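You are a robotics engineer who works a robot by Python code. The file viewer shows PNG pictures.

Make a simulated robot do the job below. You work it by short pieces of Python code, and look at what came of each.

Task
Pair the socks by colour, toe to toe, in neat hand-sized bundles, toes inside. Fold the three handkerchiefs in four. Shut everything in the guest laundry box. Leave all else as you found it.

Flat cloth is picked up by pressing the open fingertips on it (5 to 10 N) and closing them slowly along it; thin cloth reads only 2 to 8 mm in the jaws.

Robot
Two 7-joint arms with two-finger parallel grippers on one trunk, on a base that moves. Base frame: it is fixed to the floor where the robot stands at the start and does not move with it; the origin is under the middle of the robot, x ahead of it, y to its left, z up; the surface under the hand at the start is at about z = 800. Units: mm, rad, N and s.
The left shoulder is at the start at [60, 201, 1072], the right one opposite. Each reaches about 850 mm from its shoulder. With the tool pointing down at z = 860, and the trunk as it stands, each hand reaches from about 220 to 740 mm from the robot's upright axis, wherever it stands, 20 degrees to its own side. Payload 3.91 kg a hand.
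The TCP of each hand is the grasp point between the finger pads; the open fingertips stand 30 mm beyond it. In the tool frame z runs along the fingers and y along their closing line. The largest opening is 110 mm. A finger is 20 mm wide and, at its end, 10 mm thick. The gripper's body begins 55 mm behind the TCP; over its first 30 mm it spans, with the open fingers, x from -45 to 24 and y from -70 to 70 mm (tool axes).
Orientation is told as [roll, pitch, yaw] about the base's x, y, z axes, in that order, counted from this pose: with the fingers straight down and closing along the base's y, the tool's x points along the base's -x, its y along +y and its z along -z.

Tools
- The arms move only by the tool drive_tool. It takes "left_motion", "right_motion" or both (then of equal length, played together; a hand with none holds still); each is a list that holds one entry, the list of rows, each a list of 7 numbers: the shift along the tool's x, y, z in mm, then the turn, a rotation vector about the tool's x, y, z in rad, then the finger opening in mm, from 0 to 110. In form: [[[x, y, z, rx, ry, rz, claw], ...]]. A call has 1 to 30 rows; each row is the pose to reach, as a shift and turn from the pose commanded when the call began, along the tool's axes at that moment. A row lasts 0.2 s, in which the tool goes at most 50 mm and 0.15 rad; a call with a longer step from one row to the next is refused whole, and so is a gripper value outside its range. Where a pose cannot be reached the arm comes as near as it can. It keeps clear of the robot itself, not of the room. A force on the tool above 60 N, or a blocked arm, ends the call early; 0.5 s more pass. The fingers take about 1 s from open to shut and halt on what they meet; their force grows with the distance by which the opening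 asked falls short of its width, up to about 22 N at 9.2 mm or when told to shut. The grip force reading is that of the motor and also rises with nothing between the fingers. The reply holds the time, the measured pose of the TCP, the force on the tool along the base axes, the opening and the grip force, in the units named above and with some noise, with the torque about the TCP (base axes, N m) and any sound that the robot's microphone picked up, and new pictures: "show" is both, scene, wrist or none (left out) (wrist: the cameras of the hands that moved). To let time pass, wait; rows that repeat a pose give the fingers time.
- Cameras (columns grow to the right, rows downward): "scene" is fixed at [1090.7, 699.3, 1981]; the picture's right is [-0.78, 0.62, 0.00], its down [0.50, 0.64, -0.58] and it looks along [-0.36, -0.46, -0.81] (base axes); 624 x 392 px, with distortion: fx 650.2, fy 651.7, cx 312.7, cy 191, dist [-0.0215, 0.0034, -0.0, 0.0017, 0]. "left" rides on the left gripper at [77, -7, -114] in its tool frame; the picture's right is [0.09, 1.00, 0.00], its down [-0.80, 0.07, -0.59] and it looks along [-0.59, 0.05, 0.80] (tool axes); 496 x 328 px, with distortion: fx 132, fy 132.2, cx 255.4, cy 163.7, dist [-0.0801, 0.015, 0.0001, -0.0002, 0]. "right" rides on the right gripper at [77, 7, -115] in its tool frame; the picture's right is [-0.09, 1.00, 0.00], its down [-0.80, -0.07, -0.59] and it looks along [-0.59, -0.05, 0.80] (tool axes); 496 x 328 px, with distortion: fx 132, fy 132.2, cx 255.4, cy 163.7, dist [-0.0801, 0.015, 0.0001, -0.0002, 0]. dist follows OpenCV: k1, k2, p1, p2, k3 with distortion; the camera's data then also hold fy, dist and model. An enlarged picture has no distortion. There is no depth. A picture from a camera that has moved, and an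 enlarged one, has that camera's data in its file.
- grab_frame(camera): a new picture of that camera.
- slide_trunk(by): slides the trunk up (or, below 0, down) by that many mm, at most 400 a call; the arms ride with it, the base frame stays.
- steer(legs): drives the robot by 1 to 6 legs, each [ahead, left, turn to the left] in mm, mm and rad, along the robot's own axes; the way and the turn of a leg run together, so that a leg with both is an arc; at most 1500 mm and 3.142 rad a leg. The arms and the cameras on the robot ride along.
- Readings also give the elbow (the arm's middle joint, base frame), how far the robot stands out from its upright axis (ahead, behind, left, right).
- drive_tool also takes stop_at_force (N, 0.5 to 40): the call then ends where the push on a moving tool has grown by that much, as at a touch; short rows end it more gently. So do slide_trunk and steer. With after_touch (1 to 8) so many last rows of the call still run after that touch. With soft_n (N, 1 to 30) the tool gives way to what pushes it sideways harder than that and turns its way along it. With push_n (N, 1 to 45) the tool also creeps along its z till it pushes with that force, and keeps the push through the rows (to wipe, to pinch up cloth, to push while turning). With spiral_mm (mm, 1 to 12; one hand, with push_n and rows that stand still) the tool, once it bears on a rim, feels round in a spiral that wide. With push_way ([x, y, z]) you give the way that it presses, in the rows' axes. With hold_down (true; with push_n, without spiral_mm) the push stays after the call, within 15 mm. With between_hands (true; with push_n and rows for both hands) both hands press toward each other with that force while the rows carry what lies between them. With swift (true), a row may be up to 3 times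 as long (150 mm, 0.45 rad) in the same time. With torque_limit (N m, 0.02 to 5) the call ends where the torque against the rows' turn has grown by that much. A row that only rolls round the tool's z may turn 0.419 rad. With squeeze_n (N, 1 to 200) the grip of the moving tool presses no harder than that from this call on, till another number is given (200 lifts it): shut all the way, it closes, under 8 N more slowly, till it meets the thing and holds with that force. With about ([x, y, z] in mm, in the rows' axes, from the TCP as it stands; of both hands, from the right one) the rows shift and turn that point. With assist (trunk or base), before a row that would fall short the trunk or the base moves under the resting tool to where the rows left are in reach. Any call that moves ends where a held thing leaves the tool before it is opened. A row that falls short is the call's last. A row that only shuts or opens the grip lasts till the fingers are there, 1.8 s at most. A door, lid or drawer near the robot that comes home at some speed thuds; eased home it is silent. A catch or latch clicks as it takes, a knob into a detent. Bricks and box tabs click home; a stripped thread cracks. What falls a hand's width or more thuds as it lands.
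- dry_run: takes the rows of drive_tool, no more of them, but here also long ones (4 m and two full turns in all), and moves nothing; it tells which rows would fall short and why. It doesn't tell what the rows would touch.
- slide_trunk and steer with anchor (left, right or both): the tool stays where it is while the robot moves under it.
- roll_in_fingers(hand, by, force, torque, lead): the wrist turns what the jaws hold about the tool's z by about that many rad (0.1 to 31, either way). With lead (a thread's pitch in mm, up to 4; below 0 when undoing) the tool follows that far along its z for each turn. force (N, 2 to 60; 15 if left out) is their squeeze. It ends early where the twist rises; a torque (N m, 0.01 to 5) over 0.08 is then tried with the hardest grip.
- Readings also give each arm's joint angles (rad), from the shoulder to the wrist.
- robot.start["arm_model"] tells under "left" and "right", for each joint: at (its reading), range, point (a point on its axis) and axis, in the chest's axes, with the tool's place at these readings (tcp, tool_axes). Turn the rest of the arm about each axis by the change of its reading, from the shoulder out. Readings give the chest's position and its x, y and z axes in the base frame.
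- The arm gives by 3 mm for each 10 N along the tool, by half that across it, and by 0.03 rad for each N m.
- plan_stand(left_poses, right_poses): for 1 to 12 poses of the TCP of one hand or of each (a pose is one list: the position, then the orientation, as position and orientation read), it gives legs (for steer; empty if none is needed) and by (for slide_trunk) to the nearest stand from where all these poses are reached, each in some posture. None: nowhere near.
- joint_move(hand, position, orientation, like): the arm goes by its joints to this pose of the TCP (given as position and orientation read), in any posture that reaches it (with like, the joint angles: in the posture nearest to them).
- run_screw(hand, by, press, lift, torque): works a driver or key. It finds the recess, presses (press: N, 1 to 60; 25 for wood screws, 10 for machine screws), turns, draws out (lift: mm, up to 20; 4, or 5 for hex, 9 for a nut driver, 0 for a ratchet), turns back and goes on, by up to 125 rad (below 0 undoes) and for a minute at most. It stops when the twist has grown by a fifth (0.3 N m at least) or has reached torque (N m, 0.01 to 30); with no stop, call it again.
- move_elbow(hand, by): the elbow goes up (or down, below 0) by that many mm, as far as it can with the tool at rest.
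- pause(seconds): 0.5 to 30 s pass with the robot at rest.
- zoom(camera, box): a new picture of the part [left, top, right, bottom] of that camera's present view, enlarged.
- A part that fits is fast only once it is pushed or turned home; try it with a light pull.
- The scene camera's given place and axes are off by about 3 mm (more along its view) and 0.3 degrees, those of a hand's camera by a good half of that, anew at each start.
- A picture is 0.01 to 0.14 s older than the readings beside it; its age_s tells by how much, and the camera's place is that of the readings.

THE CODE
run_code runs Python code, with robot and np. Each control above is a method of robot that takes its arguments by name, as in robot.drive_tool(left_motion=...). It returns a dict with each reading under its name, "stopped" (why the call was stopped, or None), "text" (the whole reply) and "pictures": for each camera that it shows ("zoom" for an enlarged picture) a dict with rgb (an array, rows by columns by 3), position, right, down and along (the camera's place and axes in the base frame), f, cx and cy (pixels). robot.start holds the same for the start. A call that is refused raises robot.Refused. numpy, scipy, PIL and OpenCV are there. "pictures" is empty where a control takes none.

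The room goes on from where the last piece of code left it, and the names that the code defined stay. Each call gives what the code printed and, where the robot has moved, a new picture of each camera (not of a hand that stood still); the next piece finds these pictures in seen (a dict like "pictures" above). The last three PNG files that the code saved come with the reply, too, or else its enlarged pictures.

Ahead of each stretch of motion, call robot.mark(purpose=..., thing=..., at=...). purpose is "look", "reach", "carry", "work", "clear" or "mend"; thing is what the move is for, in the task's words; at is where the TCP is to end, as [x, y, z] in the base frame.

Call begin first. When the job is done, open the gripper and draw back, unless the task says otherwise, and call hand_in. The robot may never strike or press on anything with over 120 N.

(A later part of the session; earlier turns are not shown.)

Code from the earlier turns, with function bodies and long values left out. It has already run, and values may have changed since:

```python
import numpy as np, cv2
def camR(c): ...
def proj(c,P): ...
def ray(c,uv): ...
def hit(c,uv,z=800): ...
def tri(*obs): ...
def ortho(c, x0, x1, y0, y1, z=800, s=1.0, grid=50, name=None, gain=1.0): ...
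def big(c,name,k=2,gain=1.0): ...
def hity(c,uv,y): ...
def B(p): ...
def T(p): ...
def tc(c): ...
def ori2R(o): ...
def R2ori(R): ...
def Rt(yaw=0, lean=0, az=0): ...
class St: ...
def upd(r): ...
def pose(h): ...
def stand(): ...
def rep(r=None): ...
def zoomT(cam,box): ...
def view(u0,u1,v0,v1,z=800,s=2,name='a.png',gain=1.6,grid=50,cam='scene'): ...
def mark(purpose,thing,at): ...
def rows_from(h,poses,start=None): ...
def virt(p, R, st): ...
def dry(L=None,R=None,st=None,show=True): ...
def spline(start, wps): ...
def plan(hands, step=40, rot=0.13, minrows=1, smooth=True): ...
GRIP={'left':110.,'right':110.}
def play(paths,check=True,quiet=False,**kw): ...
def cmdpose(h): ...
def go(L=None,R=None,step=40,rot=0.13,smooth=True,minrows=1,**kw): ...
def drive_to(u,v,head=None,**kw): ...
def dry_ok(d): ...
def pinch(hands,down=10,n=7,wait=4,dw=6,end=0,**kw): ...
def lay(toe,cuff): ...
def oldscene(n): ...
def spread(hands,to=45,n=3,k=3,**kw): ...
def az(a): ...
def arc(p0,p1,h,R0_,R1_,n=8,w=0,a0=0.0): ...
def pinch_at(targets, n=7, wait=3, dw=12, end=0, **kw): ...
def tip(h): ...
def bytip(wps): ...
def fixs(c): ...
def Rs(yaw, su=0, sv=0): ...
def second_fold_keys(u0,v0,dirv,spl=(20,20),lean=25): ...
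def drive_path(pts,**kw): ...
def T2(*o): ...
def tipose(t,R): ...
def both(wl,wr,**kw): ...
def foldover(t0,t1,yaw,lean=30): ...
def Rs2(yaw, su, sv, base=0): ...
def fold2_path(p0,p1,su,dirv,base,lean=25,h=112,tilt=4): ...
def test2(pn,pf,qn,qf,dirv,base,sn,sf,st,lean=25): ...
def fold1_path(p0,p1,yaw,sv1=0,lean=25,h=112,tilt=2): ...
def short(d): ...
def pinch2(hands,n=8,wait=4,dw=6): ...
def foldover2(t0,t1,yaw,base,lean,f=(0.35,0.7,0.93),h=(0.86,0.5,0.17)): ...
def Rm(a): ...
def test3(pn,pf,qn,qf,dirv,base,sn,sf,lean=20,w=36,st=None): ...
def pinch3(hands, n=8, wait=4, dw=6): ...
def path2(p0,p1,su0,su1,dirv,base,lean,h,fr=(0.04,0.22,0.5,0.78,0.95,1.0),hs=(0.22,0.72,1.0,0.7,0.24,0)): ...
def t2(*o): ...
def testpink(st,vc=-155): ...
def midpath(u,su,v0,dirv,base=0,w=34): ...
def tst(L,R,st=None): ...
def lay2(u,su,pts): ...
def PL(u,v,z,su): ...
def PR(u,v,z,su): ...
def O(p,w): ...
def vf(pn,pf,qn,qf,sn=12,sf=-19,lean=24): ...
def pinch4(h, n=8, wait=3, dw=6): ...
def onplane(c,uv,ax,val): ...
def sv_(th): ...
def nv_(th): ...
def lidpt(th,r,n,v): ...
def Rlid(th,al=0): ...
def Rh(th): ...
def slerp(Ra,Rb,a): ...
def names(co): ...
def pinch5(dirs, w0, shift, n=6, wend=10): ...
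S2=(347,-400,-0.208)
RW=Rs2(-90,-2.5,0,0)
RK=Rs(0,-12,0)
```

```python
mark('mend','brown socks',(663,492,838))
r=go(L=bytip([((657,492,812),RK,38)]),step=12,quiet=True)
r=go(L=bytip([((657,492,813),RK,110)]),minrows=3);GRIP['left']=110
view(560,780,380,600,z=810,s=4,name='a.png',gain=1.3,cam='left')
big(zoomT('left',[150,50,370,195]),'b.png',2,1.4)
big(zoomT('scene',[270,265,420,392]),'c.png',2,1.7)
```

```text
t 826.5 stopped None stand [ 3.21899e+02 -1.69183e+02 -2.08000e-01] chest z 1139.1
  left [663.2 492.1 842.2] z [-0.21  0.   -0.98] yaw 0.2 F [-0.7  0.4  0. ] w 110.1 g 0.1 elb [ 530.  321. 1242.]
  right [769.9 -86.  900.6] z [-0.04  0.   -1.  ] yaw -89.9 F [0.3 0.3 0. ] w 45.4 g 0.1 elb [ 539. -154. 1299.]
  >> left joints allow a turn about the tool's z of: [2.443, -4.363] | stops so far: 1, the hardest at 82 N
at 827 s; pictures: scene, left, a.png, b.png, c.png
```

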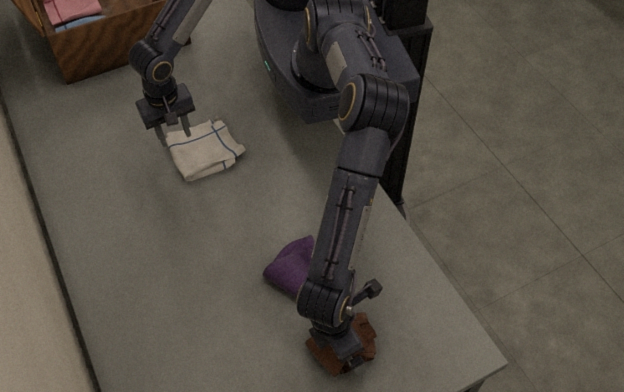

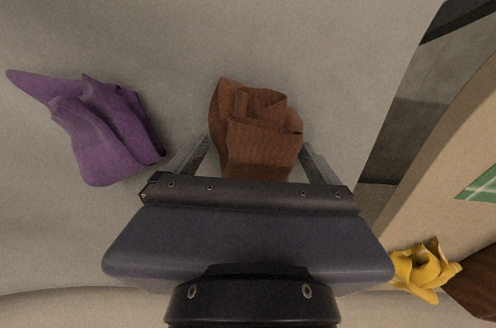

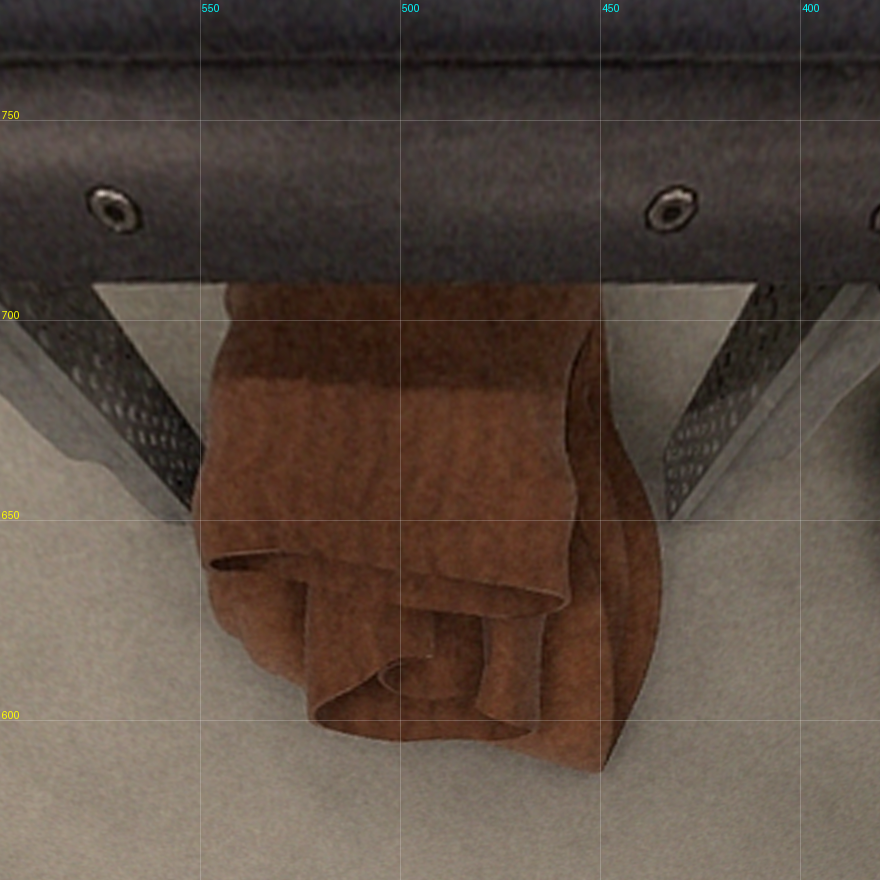

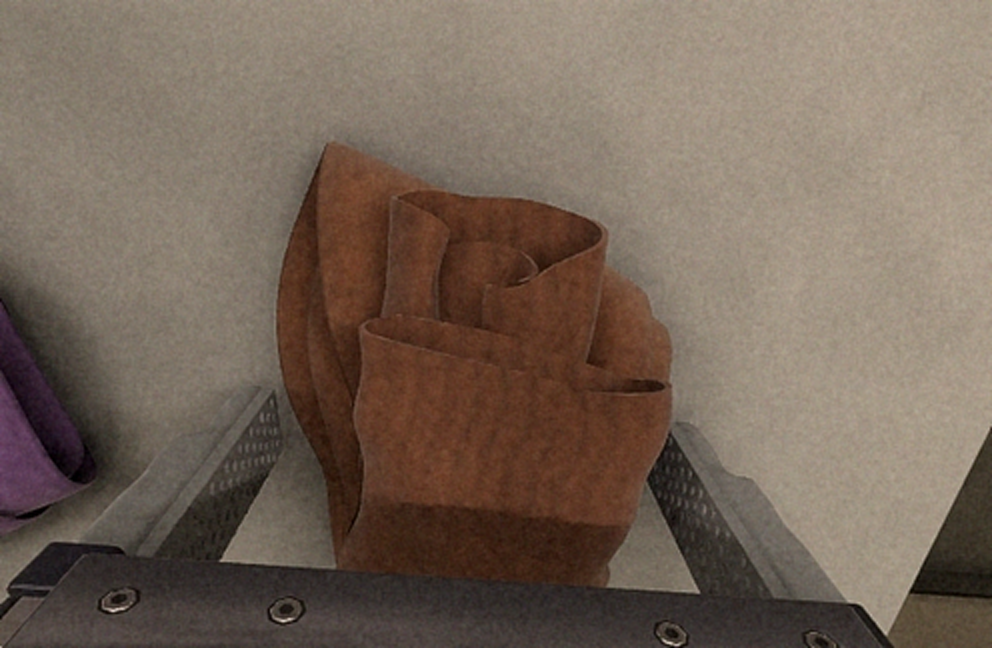

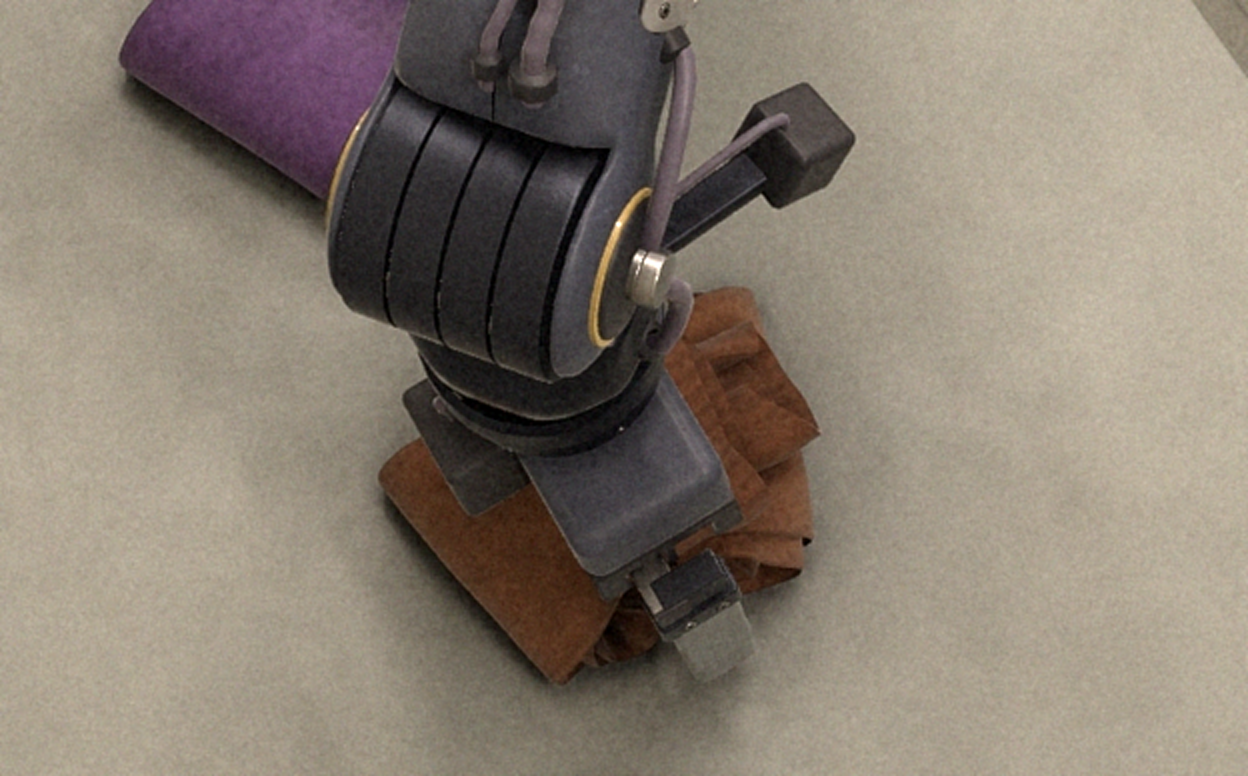

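```python
RK2=Rs(0,-2,0)
r=go(L=bytip([((656,494,803.5),RK2,110)]),step=8,quiet=True)
rows=[[0,0,0,0,0,0,110]]*2+[[0,0,0,0,0,0,float(x)] for x in np.linspace(100,26,9)]+[[0,0,0,0,0,0,26]]
r=upd(robot.drive_tool(left_motion=[rows],push_n=4));rep(r);GRIP['left']=26
big(zoomT('left',[150,50,370,195]),'b.png',2,1.4)
big(zoomT('scene',[270,265,420,392]),'c.png',2,1.7)
```

```text
t 831.7 stopped None stand [ 3.21899e+02 -1.69183e+02 -2.08000e-01] chest z 1139.2
  left [657.2 494.1 831.4] z [-0.04 -0.   -1.  ] yaw 0.2 F [-1.3  0.   4.2] w 27.8 g 4.5 elb [ 498.  329. 1246.]
  right [769.7 -86.1 900.7] z [-0.04  0.   -1.  ] yaw -89.9 F [0.4 0.1 0. ] w 45.4 g 0.0 elb [ 539. -154. 1299.]
  >> left joints allow a turn about the tool's z of: [2.443, -4.538] | stops so far: 1, the hardest at 82 N
at 832 s; pictures: scene, left, b.png, c.png
```

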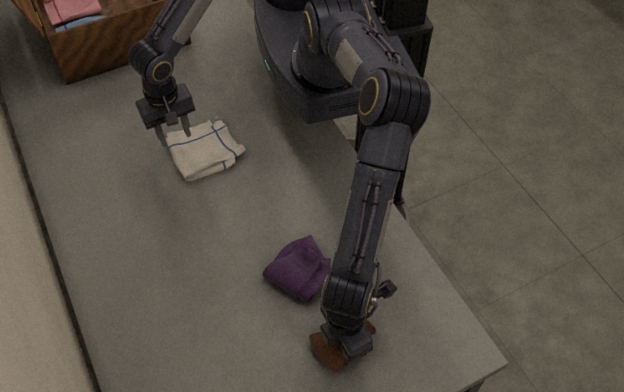

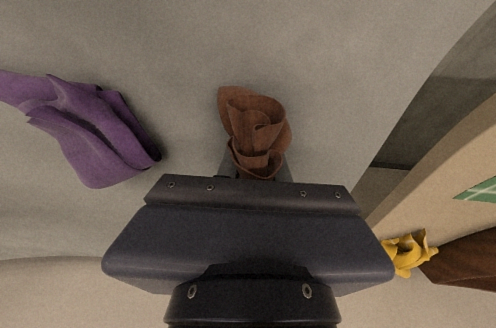

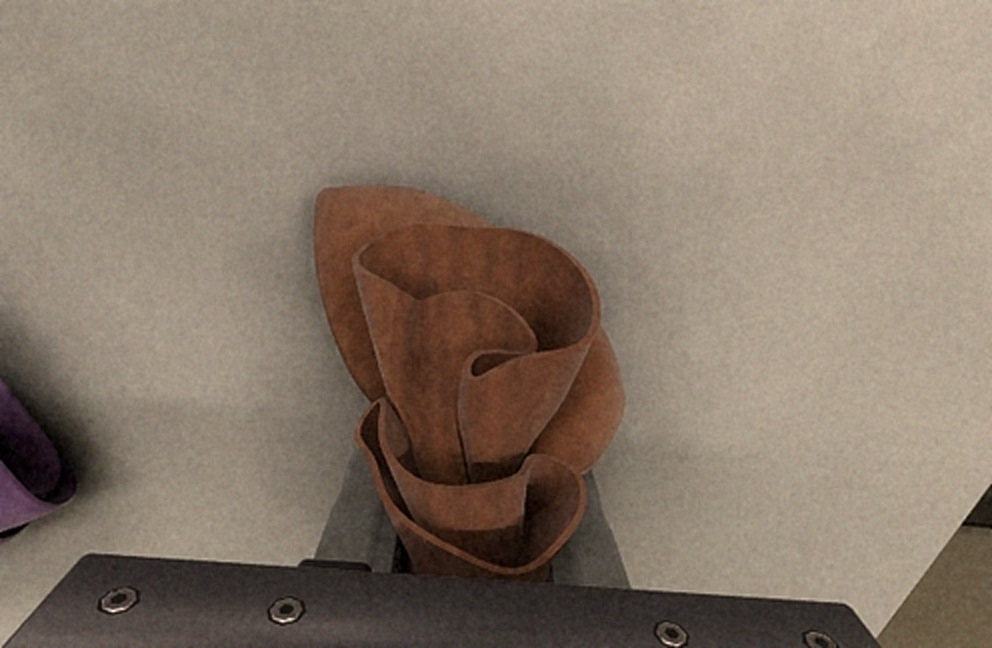

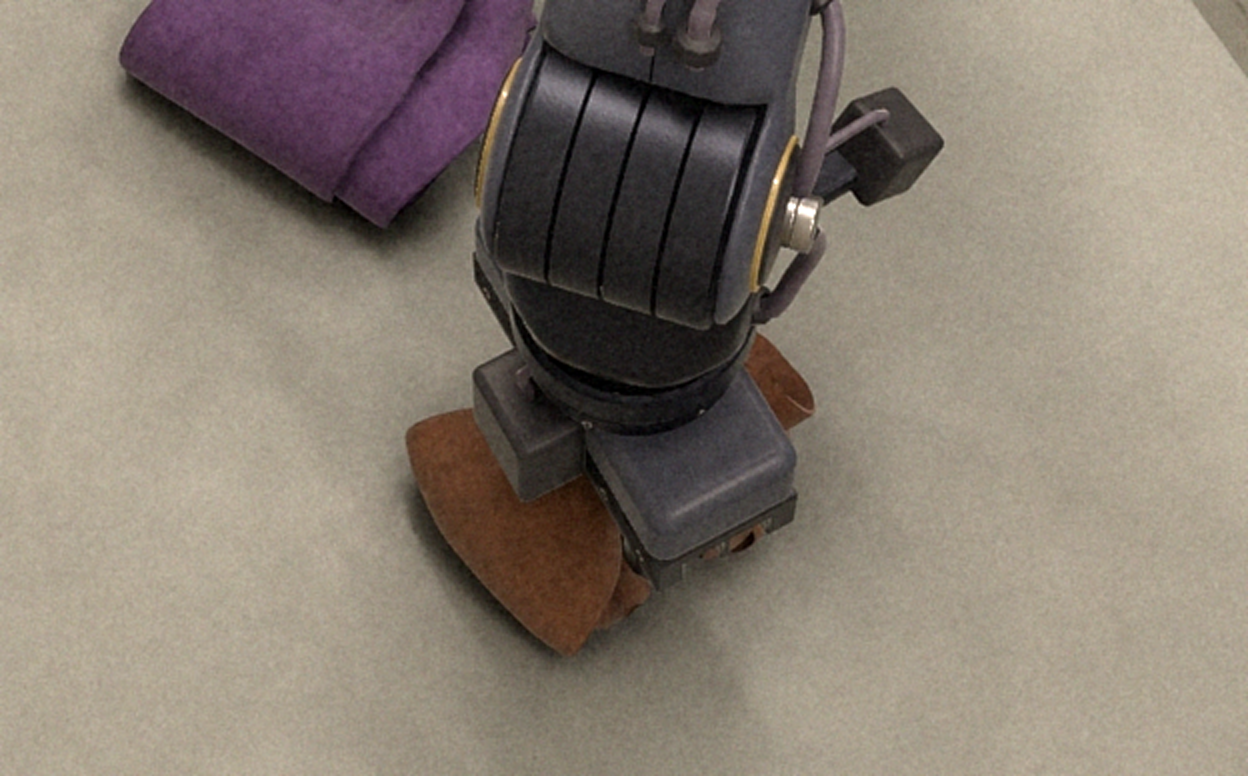

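```python
mark('carry','brown socks',(657,480,900))
r=go(L=bytip([((656,494,820),RK2,24),((656,485,870),RK2,24)]),step=14);GRIP['left']=24
big(zoomT('left',[150,50,370,195]),'b.png',2,1.4)
big(zoomT('scene',[270,245,420,385]),'c.png',2,1.7)
c=robot.grab_frame(camera='right')['pictures']['right'];big(c,'a.png',2,1.2)
```

```text
t 833.4 stopped None stand [ 3.21899e+02 -1.69183e+02 -2.08000e-01] chest z 1139.1
  left [656.2 484.6 899.5] z [-0.03  0.01 -1.  ] yaw -0.3 F [-0.9  0.5 -0.6] w 25.8 g 3.8 elb [ 487.  308. 1299.]
  right [769.9 -86.  900.6] z [-0.04  0.   -1.  ] yaw -89.9 F [0.1 0.3 0. ] w 45.4 g 0.1 elb [ 539. -154. 1299.]
  >> left joints allow a turn about the tool's z of: [2.443, -4.538] | stops so far: 1, the hardest at 82 N
at 836 s; pictures: scene, left, b.png, c.png, a.png
```

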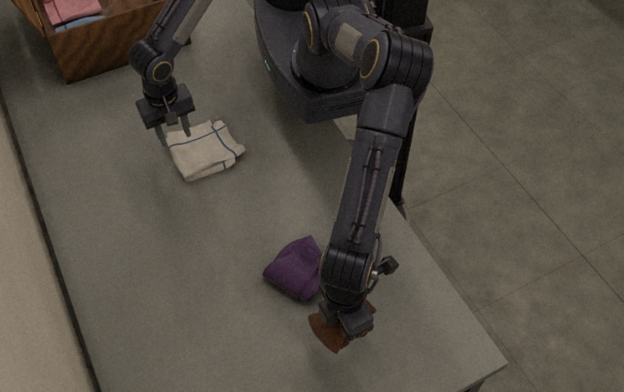

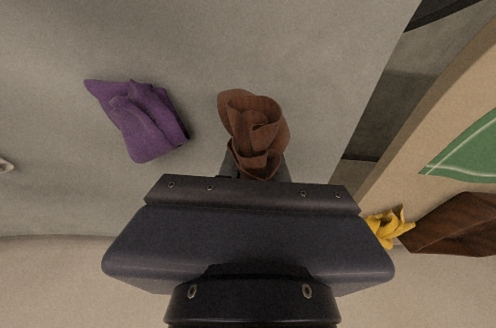

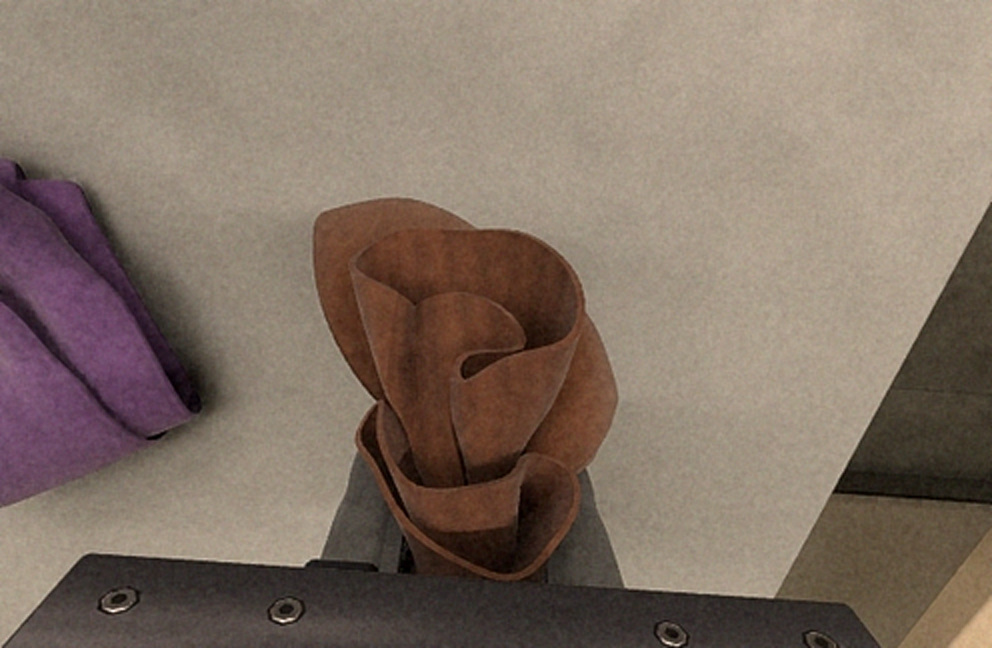

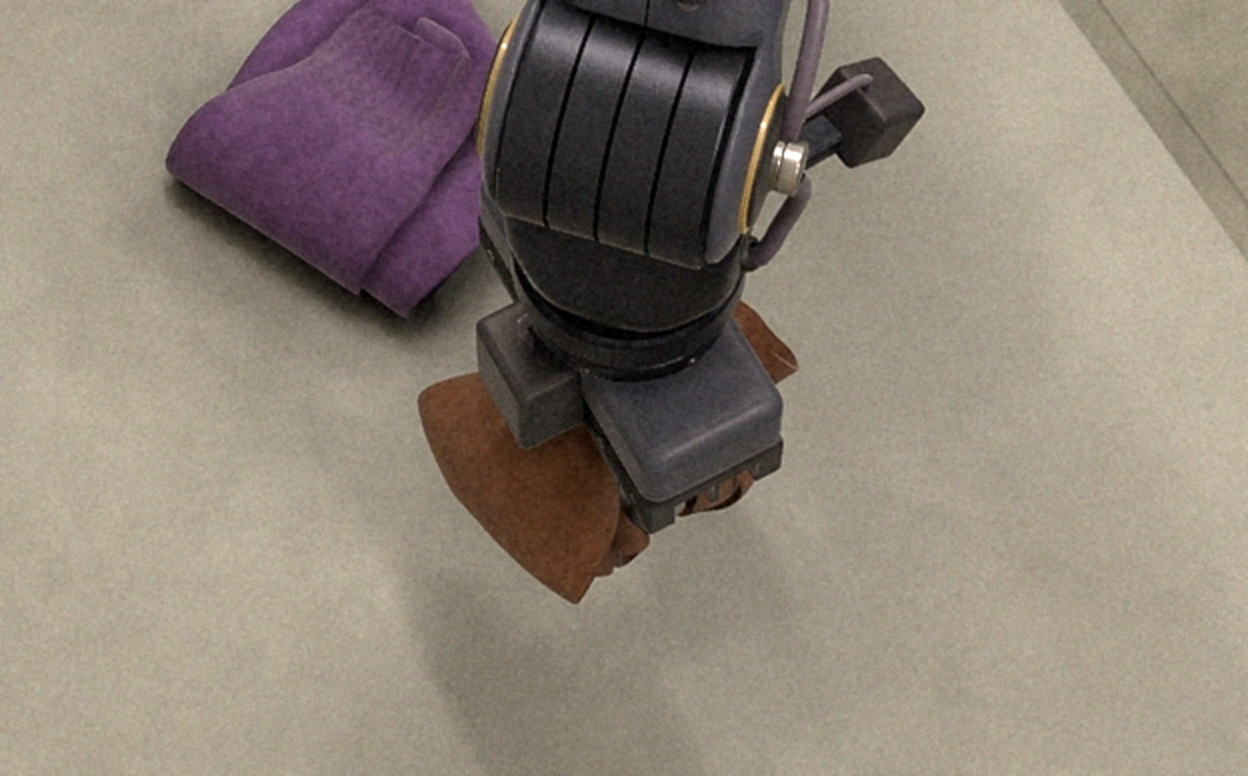

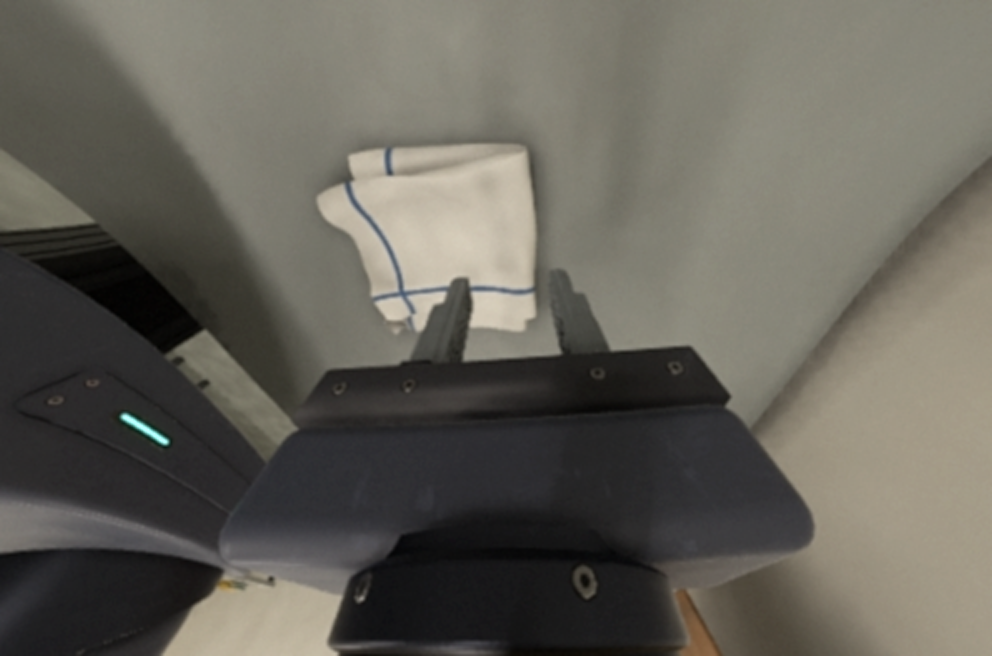

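```python
mark('reach','white handkerchief',(765,-85,832))
Lw=[((662,420,930),RK2,24),((680,280,990),Rs(0,-4,0),24)]
Rw=[((765,-85,838),RW,52),((764,-85,806),RW,52)]
r=both(Lw,Rw,step=30,quiet=True);GRIP['right']=52
r=pinch5({'right':-1},52,9)
tr=tip('right')
mark('carry','white handkerchief',tr+[-30,0,135])
r=go(R=bytip([(tr+[-5,0,35],RW,0)]),step=12,quiet=True)
big(zoomT('scene',[130,95,260,200]),'a.png',2,1.4)
big(zoomT('right',[150,50,340,195]),'b.png',2,1.1)
rep(r)
```

```text
t 843.3 stopped None stand [ 3.21899e+02 -1.69183e+02 -2.08000e-01] chest z 1139.0
  left [ 682.   280.6 1021. ] z [-0.06 -0.01 -1.  ] yaw 0.3 F [-0.8  0.3 -0.4] w 25.8 g 4.2 elb [ 472.  187. 1427.]
  right [758.  -84.4 831.4] z [-0.04 -0.   -1.  ] yaw -90.2 F [1.5 0.3 7.2] w 13.4 g 6.4 elb [ 551. -139. 1258.]
  >> right joints allow a turn about the tool's z of: [1.396, -5.76] | stops so far: 1, the hardest at 82 N
t 844.9 stopped None stand [ 3.21801e+02 -1.69202e+02 -2.08000e-01] chest z 1139.0
  left [ 681.9  280.6 1021.2] z [-0.06 -0.01 -1.  ] yaw 0.2 F [-0.6  0.2 -0.6] w 25.8 g 4.0 elb [ 472.  187. 1427.]
  right [756.6 -84.3 831.6] z [-0.04 -0.   -1.  ] yaw -90.2 F [ 0.6 -0.2  4.5] w 11.4 g 22.1 elb [ 551. -139. 1258.]
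  >> right joints allow a turn about the tool's z of: [1.396, -5.76] | stops so far: 1, the hardest at 82 N
t 846.8 stopped None stand [ 3.21899e+02 -1.69183e+02 -2.08000e-01] chest z 1139.0
  left [ 681.9  280.6 1021.2] z [-0.06 -0.01 -1.  ] yaw 0.3 F [-0.9  0.1 -0.4] w 25.8 g 3.5 elb [ 472.  187. 1427.]
  right [751.3 -84.7 866.5] z [-0.04 -0.   -1.  ] yaw -90.2 F [ 0.4  0.3 -0.1] w 10.7 g 21.7 elb [ 537. -143. 1285.]
  >> right joints allow a turn about the tool's z of: [1.396, -5.76] | stops so far: 1, the hardest at 82 N
at 849 s; pictures: scene, right, left, a.png, b.png
```

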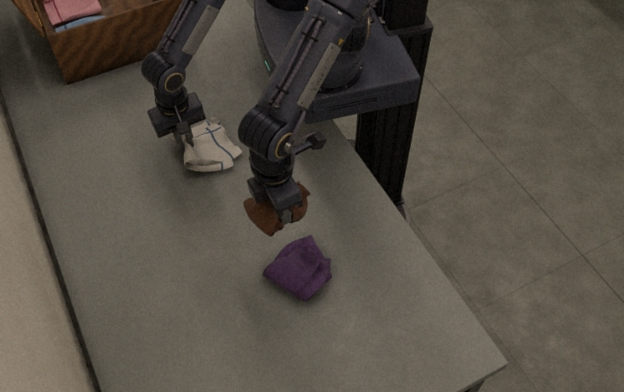

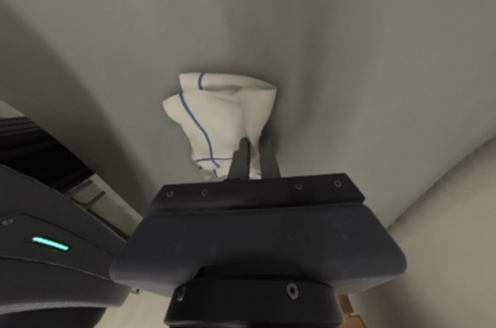

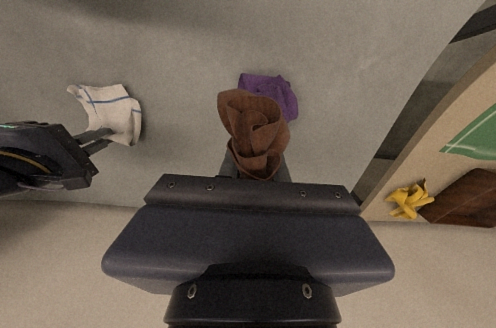

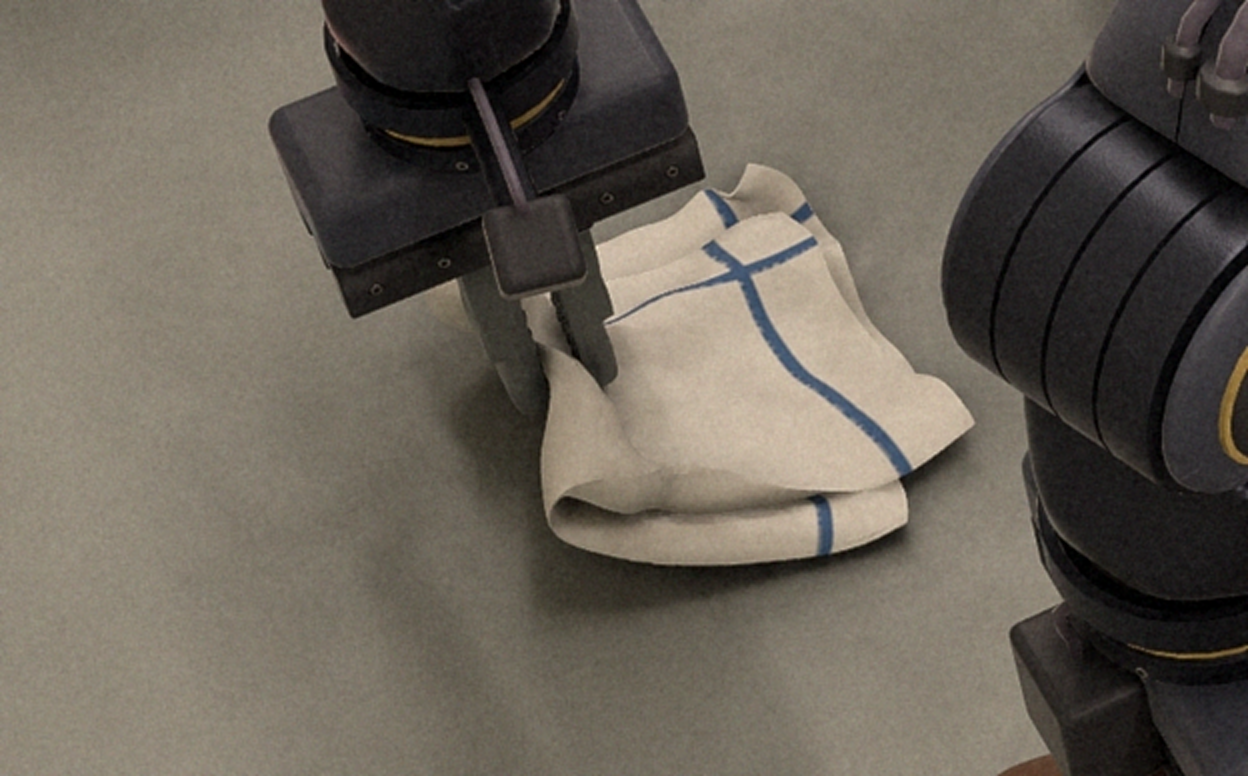

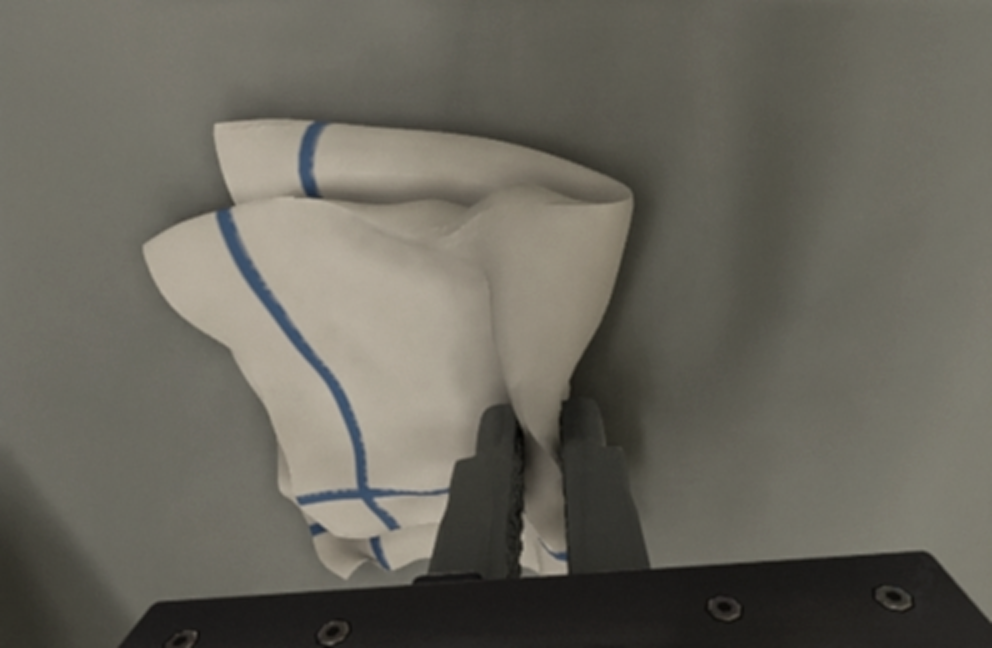

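```python
tr=tip('right')
r=go(R=bytip([(tr+[-28,0,70],RW,0)]),step=18)
big(zoomT('scene',[140,85,270,190]),'a.png',2,1.4)
big(zoomT('right',[170,50,340,195]),'b.png',2,1.1)
big(zoomT('left',[40,50,190,170]),'c.png',2,1.1)
```

```text
t 855.3 stopped None stand [ 3.21899e+02 -1.69183e+02 -2.08000e-01] chest z 1139.0
  left [ 682.   280.6 1021. ] z [-0.06 -0.01 -1.  ] yaw 0.3 F [-0.7  0.2 -0.3] w 25.8 g 3.6 elb [ 472.  187. 1427.]
  right [723.1 -85.7 935.6] z [-0.04  0.   -1.  ] yaw -89.7 F [0.1 0.2 0. ] w 10.7 g 22.1 elb [ 499. -155. 1340.]
  >> right joints allow a turn about the tool's z of: [1.396, -5.934] | stops so far: 1, the hardest at 82 N
at 858 s; pictures: scene, right, a.png, b.png, c.png
```

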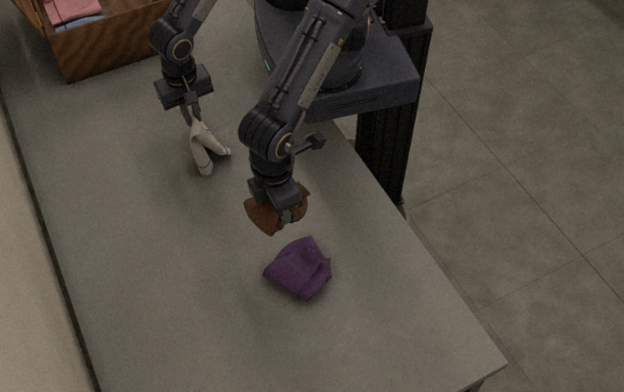

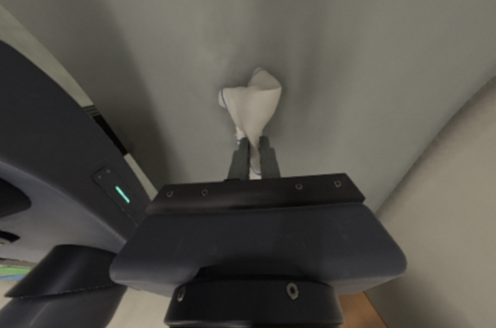

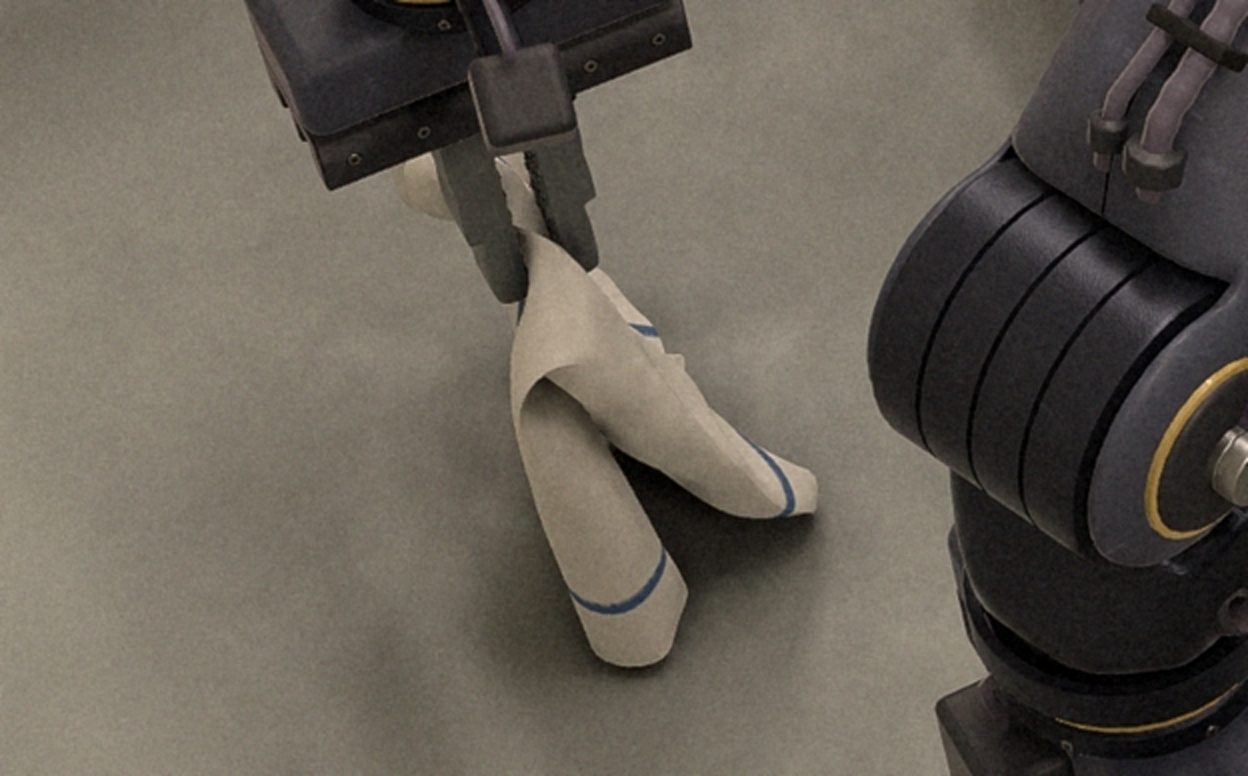

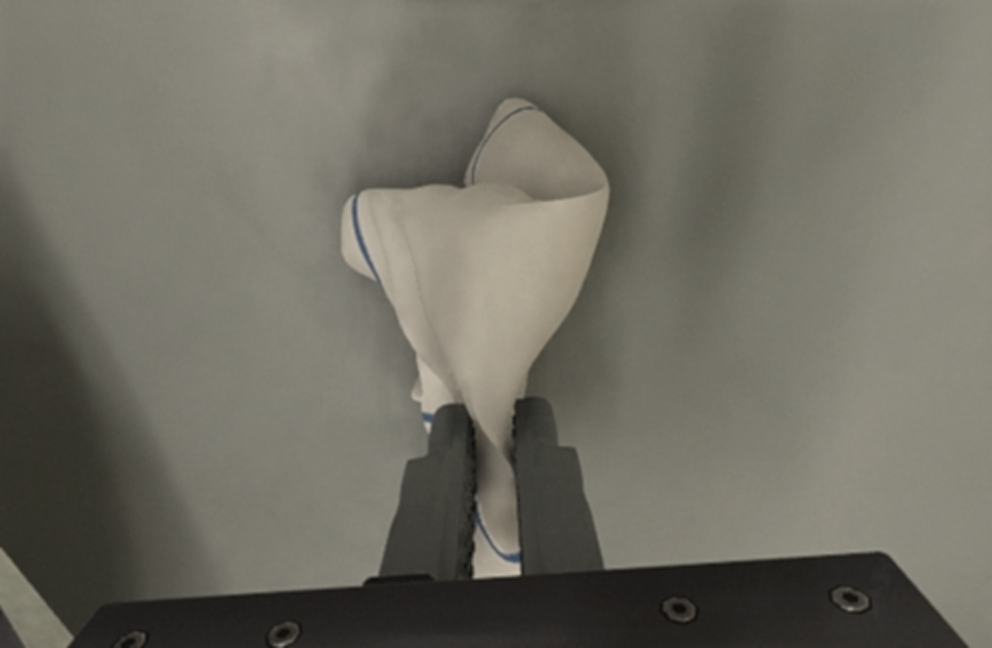

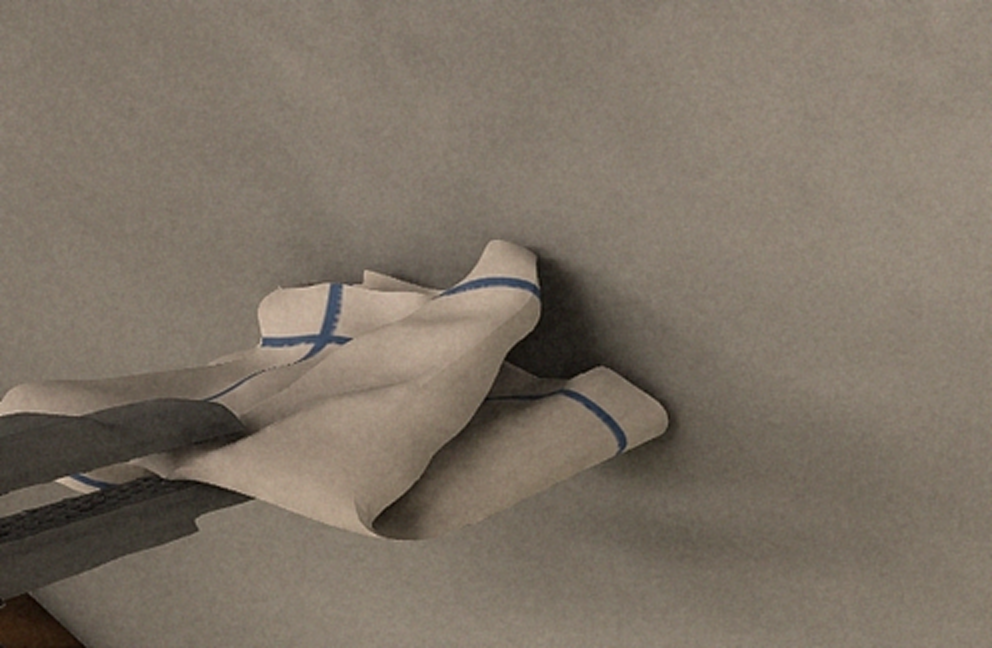

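```python
tr=tip('right')
r=go(R=bytip([(tr+[-3,0,36],RW,0)]),step=8)
big(zoomT('scene',[140,75,270,185]),'a.png',2,1.4)
big(zoomT('right',[170,50,340,195]),'b.png',2,1.1)
big(zoomT('left',[20,50,170,170]),'c.png',2,1.1)
```

```text
t 864.4 stopped None stand [ 3.21899e+02 -1.69183e+02 -2.08000e-01] chest z 1139.0
  left [ 681.9  280.6 1021.1] z [-0.06 -0.01 -1.  ] yaw 0.3 F [-0.6  0.4 -0.2] w 25.8 g 3.8 elb [ 472.  187. 1427.]
  right [720.3 -85.1 972.6] z [-0.04  0.   -1.  ] yaw -90.2 F [ 0.   0.4 -0.3] w 10.6 g 21.9 elb [ 484. -164. 1359.]
  >> right joints allow a turn about the tool's z of: [1.396, -5.934] | stops so far: 1, the hardest at 82 N
at 867 s; pictures: scene, right, a.png, b.png, c.png
```

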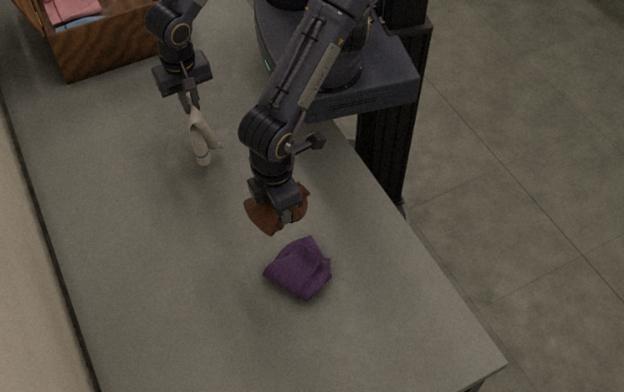

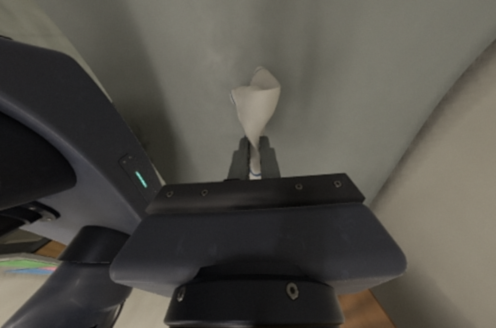

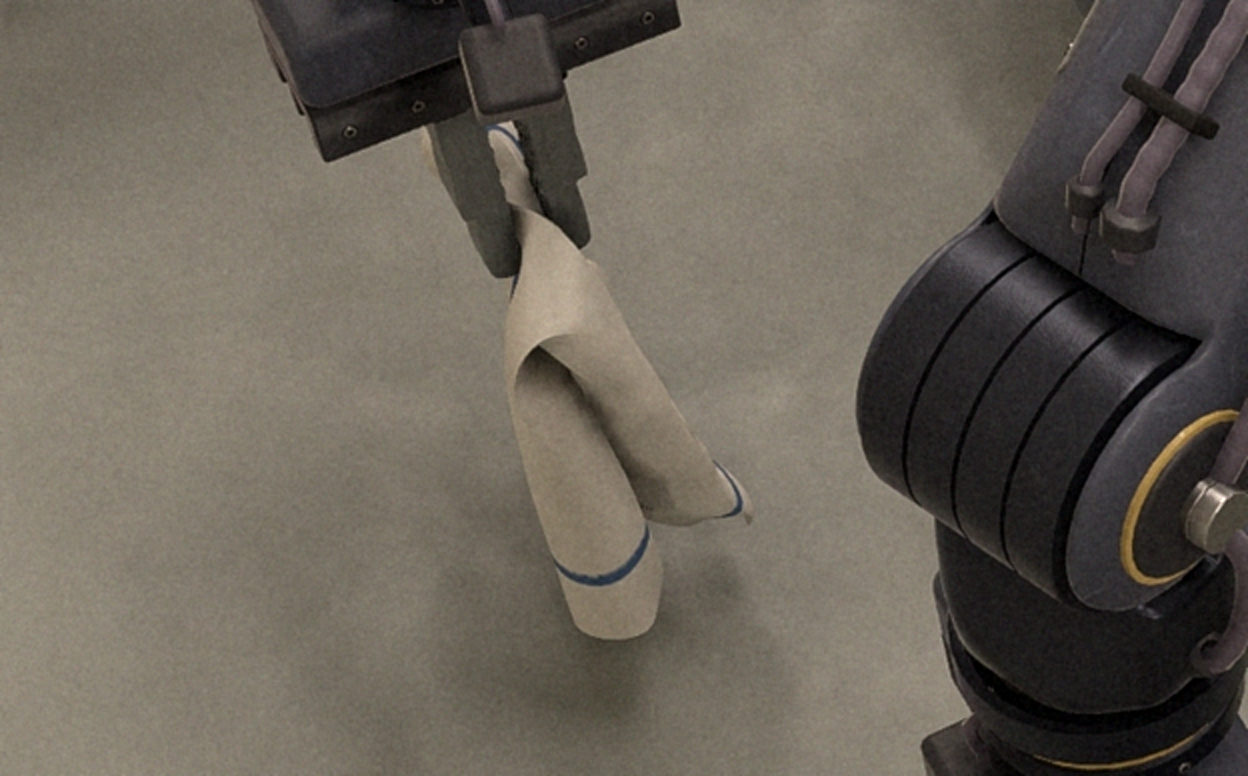

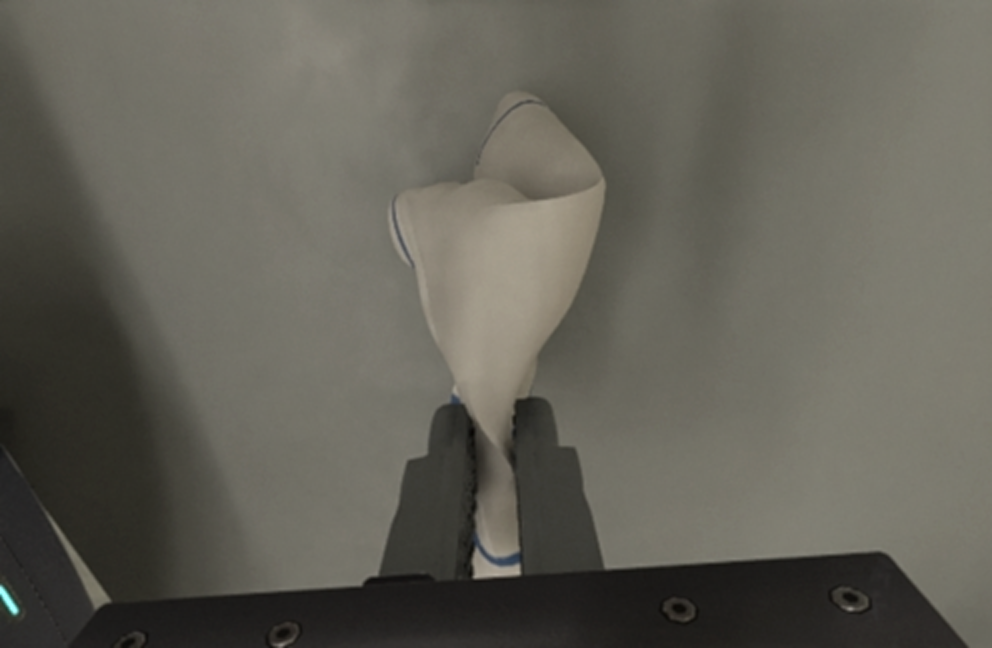

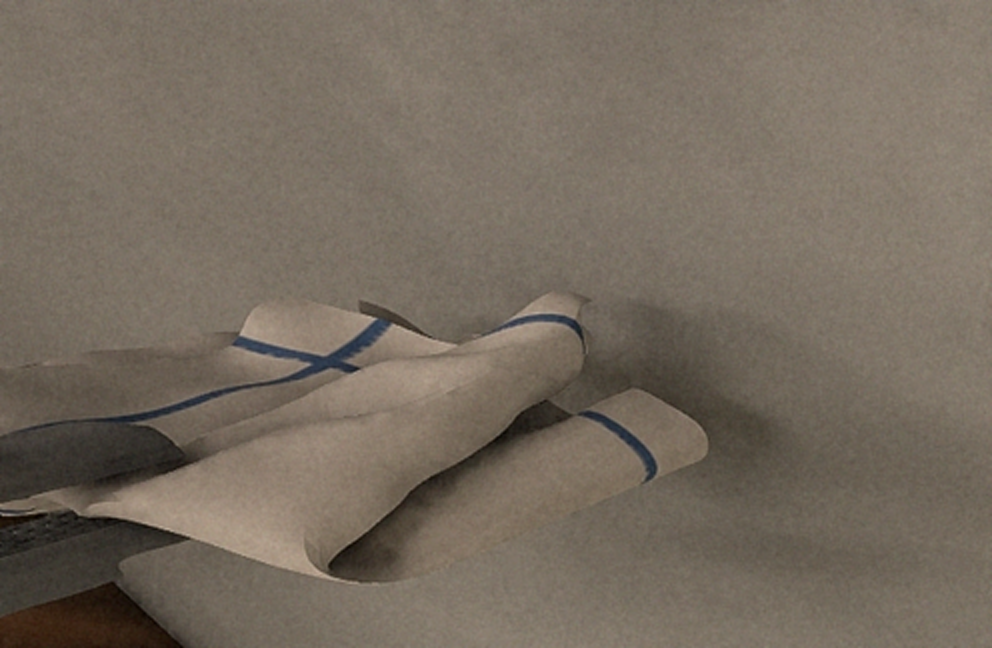

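```python
mark('carry','white handkerchief and brown socks',(665,-770,1150))
Lw=[((690,150,1035),Rs(0,-5,0),24),((685,-60,1045),Rs(0,-7,0),24),((675,-285,1045),Rs(0,-8,0),24)]
Rw=[((710,-150,1050),Rs(-90,-2,0),0),((675,-320,1120),Rs(-90,0,0),0),((645,-535,1122),Rs(-90,0,0),0)]
Wh=[((660,-768,1050),Rs(-90,-2,0),0),((655,-770,955),Rs(-90,-8,0),0),((660,-770,920),Rs(-90,-13,0),0),((692,-770,880),Rs(-90,-19,0),0),((724,-770,845),Rs(-90,-25,0),0),((746,-770,824),Rs(-90,-28,0),0)]
Br=[((697,-524,1010),Rs(0,-10,0),24),((696,-528,960),Rs(0,-12,0),24),((695,-530,920),Rs(0,-12,0),24),((694,-530,880),Rs(0,-12,0),24),((693,-530,845),Rs(0,-12,0),24),((693,-530,816),Rs(0,-12,0),24)]
print(tst(Lw,Rw))
print(tst([((700,-515,1045),Rs(0,-8,0),24)]+Br,[((670,-765,1122),Rs(-90,0,0),0)]+Wh,S2))
```

```text
every row is in reach
every row is in reach
at 869 s; pictures: scene
```

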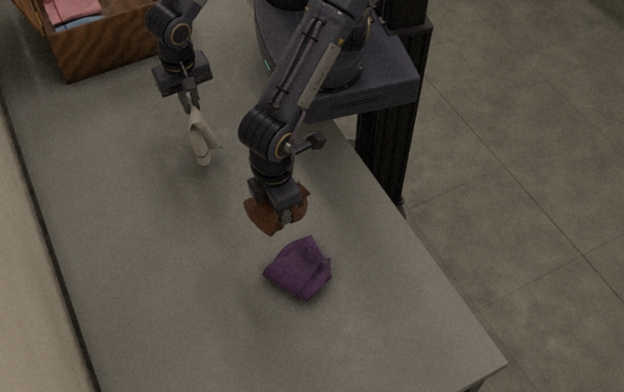

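```python
r=both(Lw,Rw,step=32)
r=drive_to(347,-400,-0.208)
c=robot.grab_frame(camera='right')['pictures']['right'];big(c,'a.png',2,1.1)
c=robot.grab_frame(camera='left')['pictures']['left'];big(c,'b.png',2,1.1)
```

```text
t 878.2 stopped None stand [ 3.21899e+02 -1.69183e+02 -2.08000e-01] chest z 1139.5
  left [ 678.6 -286.5 1071.1] z [-0.14  0.   -0.99] yaw -0.3 F [-0.6 -0.  -0.5] w 25.8 g 3.5 elb [ 681.   12. 1360.]
  right [ 646.6 -534.7 1152.4] z [-0.01  0.   -1.  ] yaw -90.2 F [ 0.2  0.4 -0.3] w 10.7 g 22.3 elb [ 376. -428. 1472.]
  >> left joints allow a turn about the tool's z of: [4.712, -2.967] | right joints allow a turn about the tool's z of: [2.793, -4.363] | stops so far: 1, the hardest at 82 N
t 887.1 stopped None stand [ 3.49002e+02 -4.01887e+02 -2.03000e-01] chest z 1139.5
  left [ 702.8 -518.2 1071.6] z [-0.14  0.   -0.99] yaw -0.3 F [-0.8  0.3 -0.3] w 25.8 g 3.5 elb [ 705. -219. 1361.]
  right [ 671.6 -767.1 1152.3] z [-0.  0. -1.] yaw -90.1 F [ 0.4  0.3 -0.3] w 10.7 g 21.8 elb [ 400. -660. 1472.]
  >> stops so far: 1, the hardest at 82 N
at 889 s; pictures: scene, right, left, a.png, b.png
```

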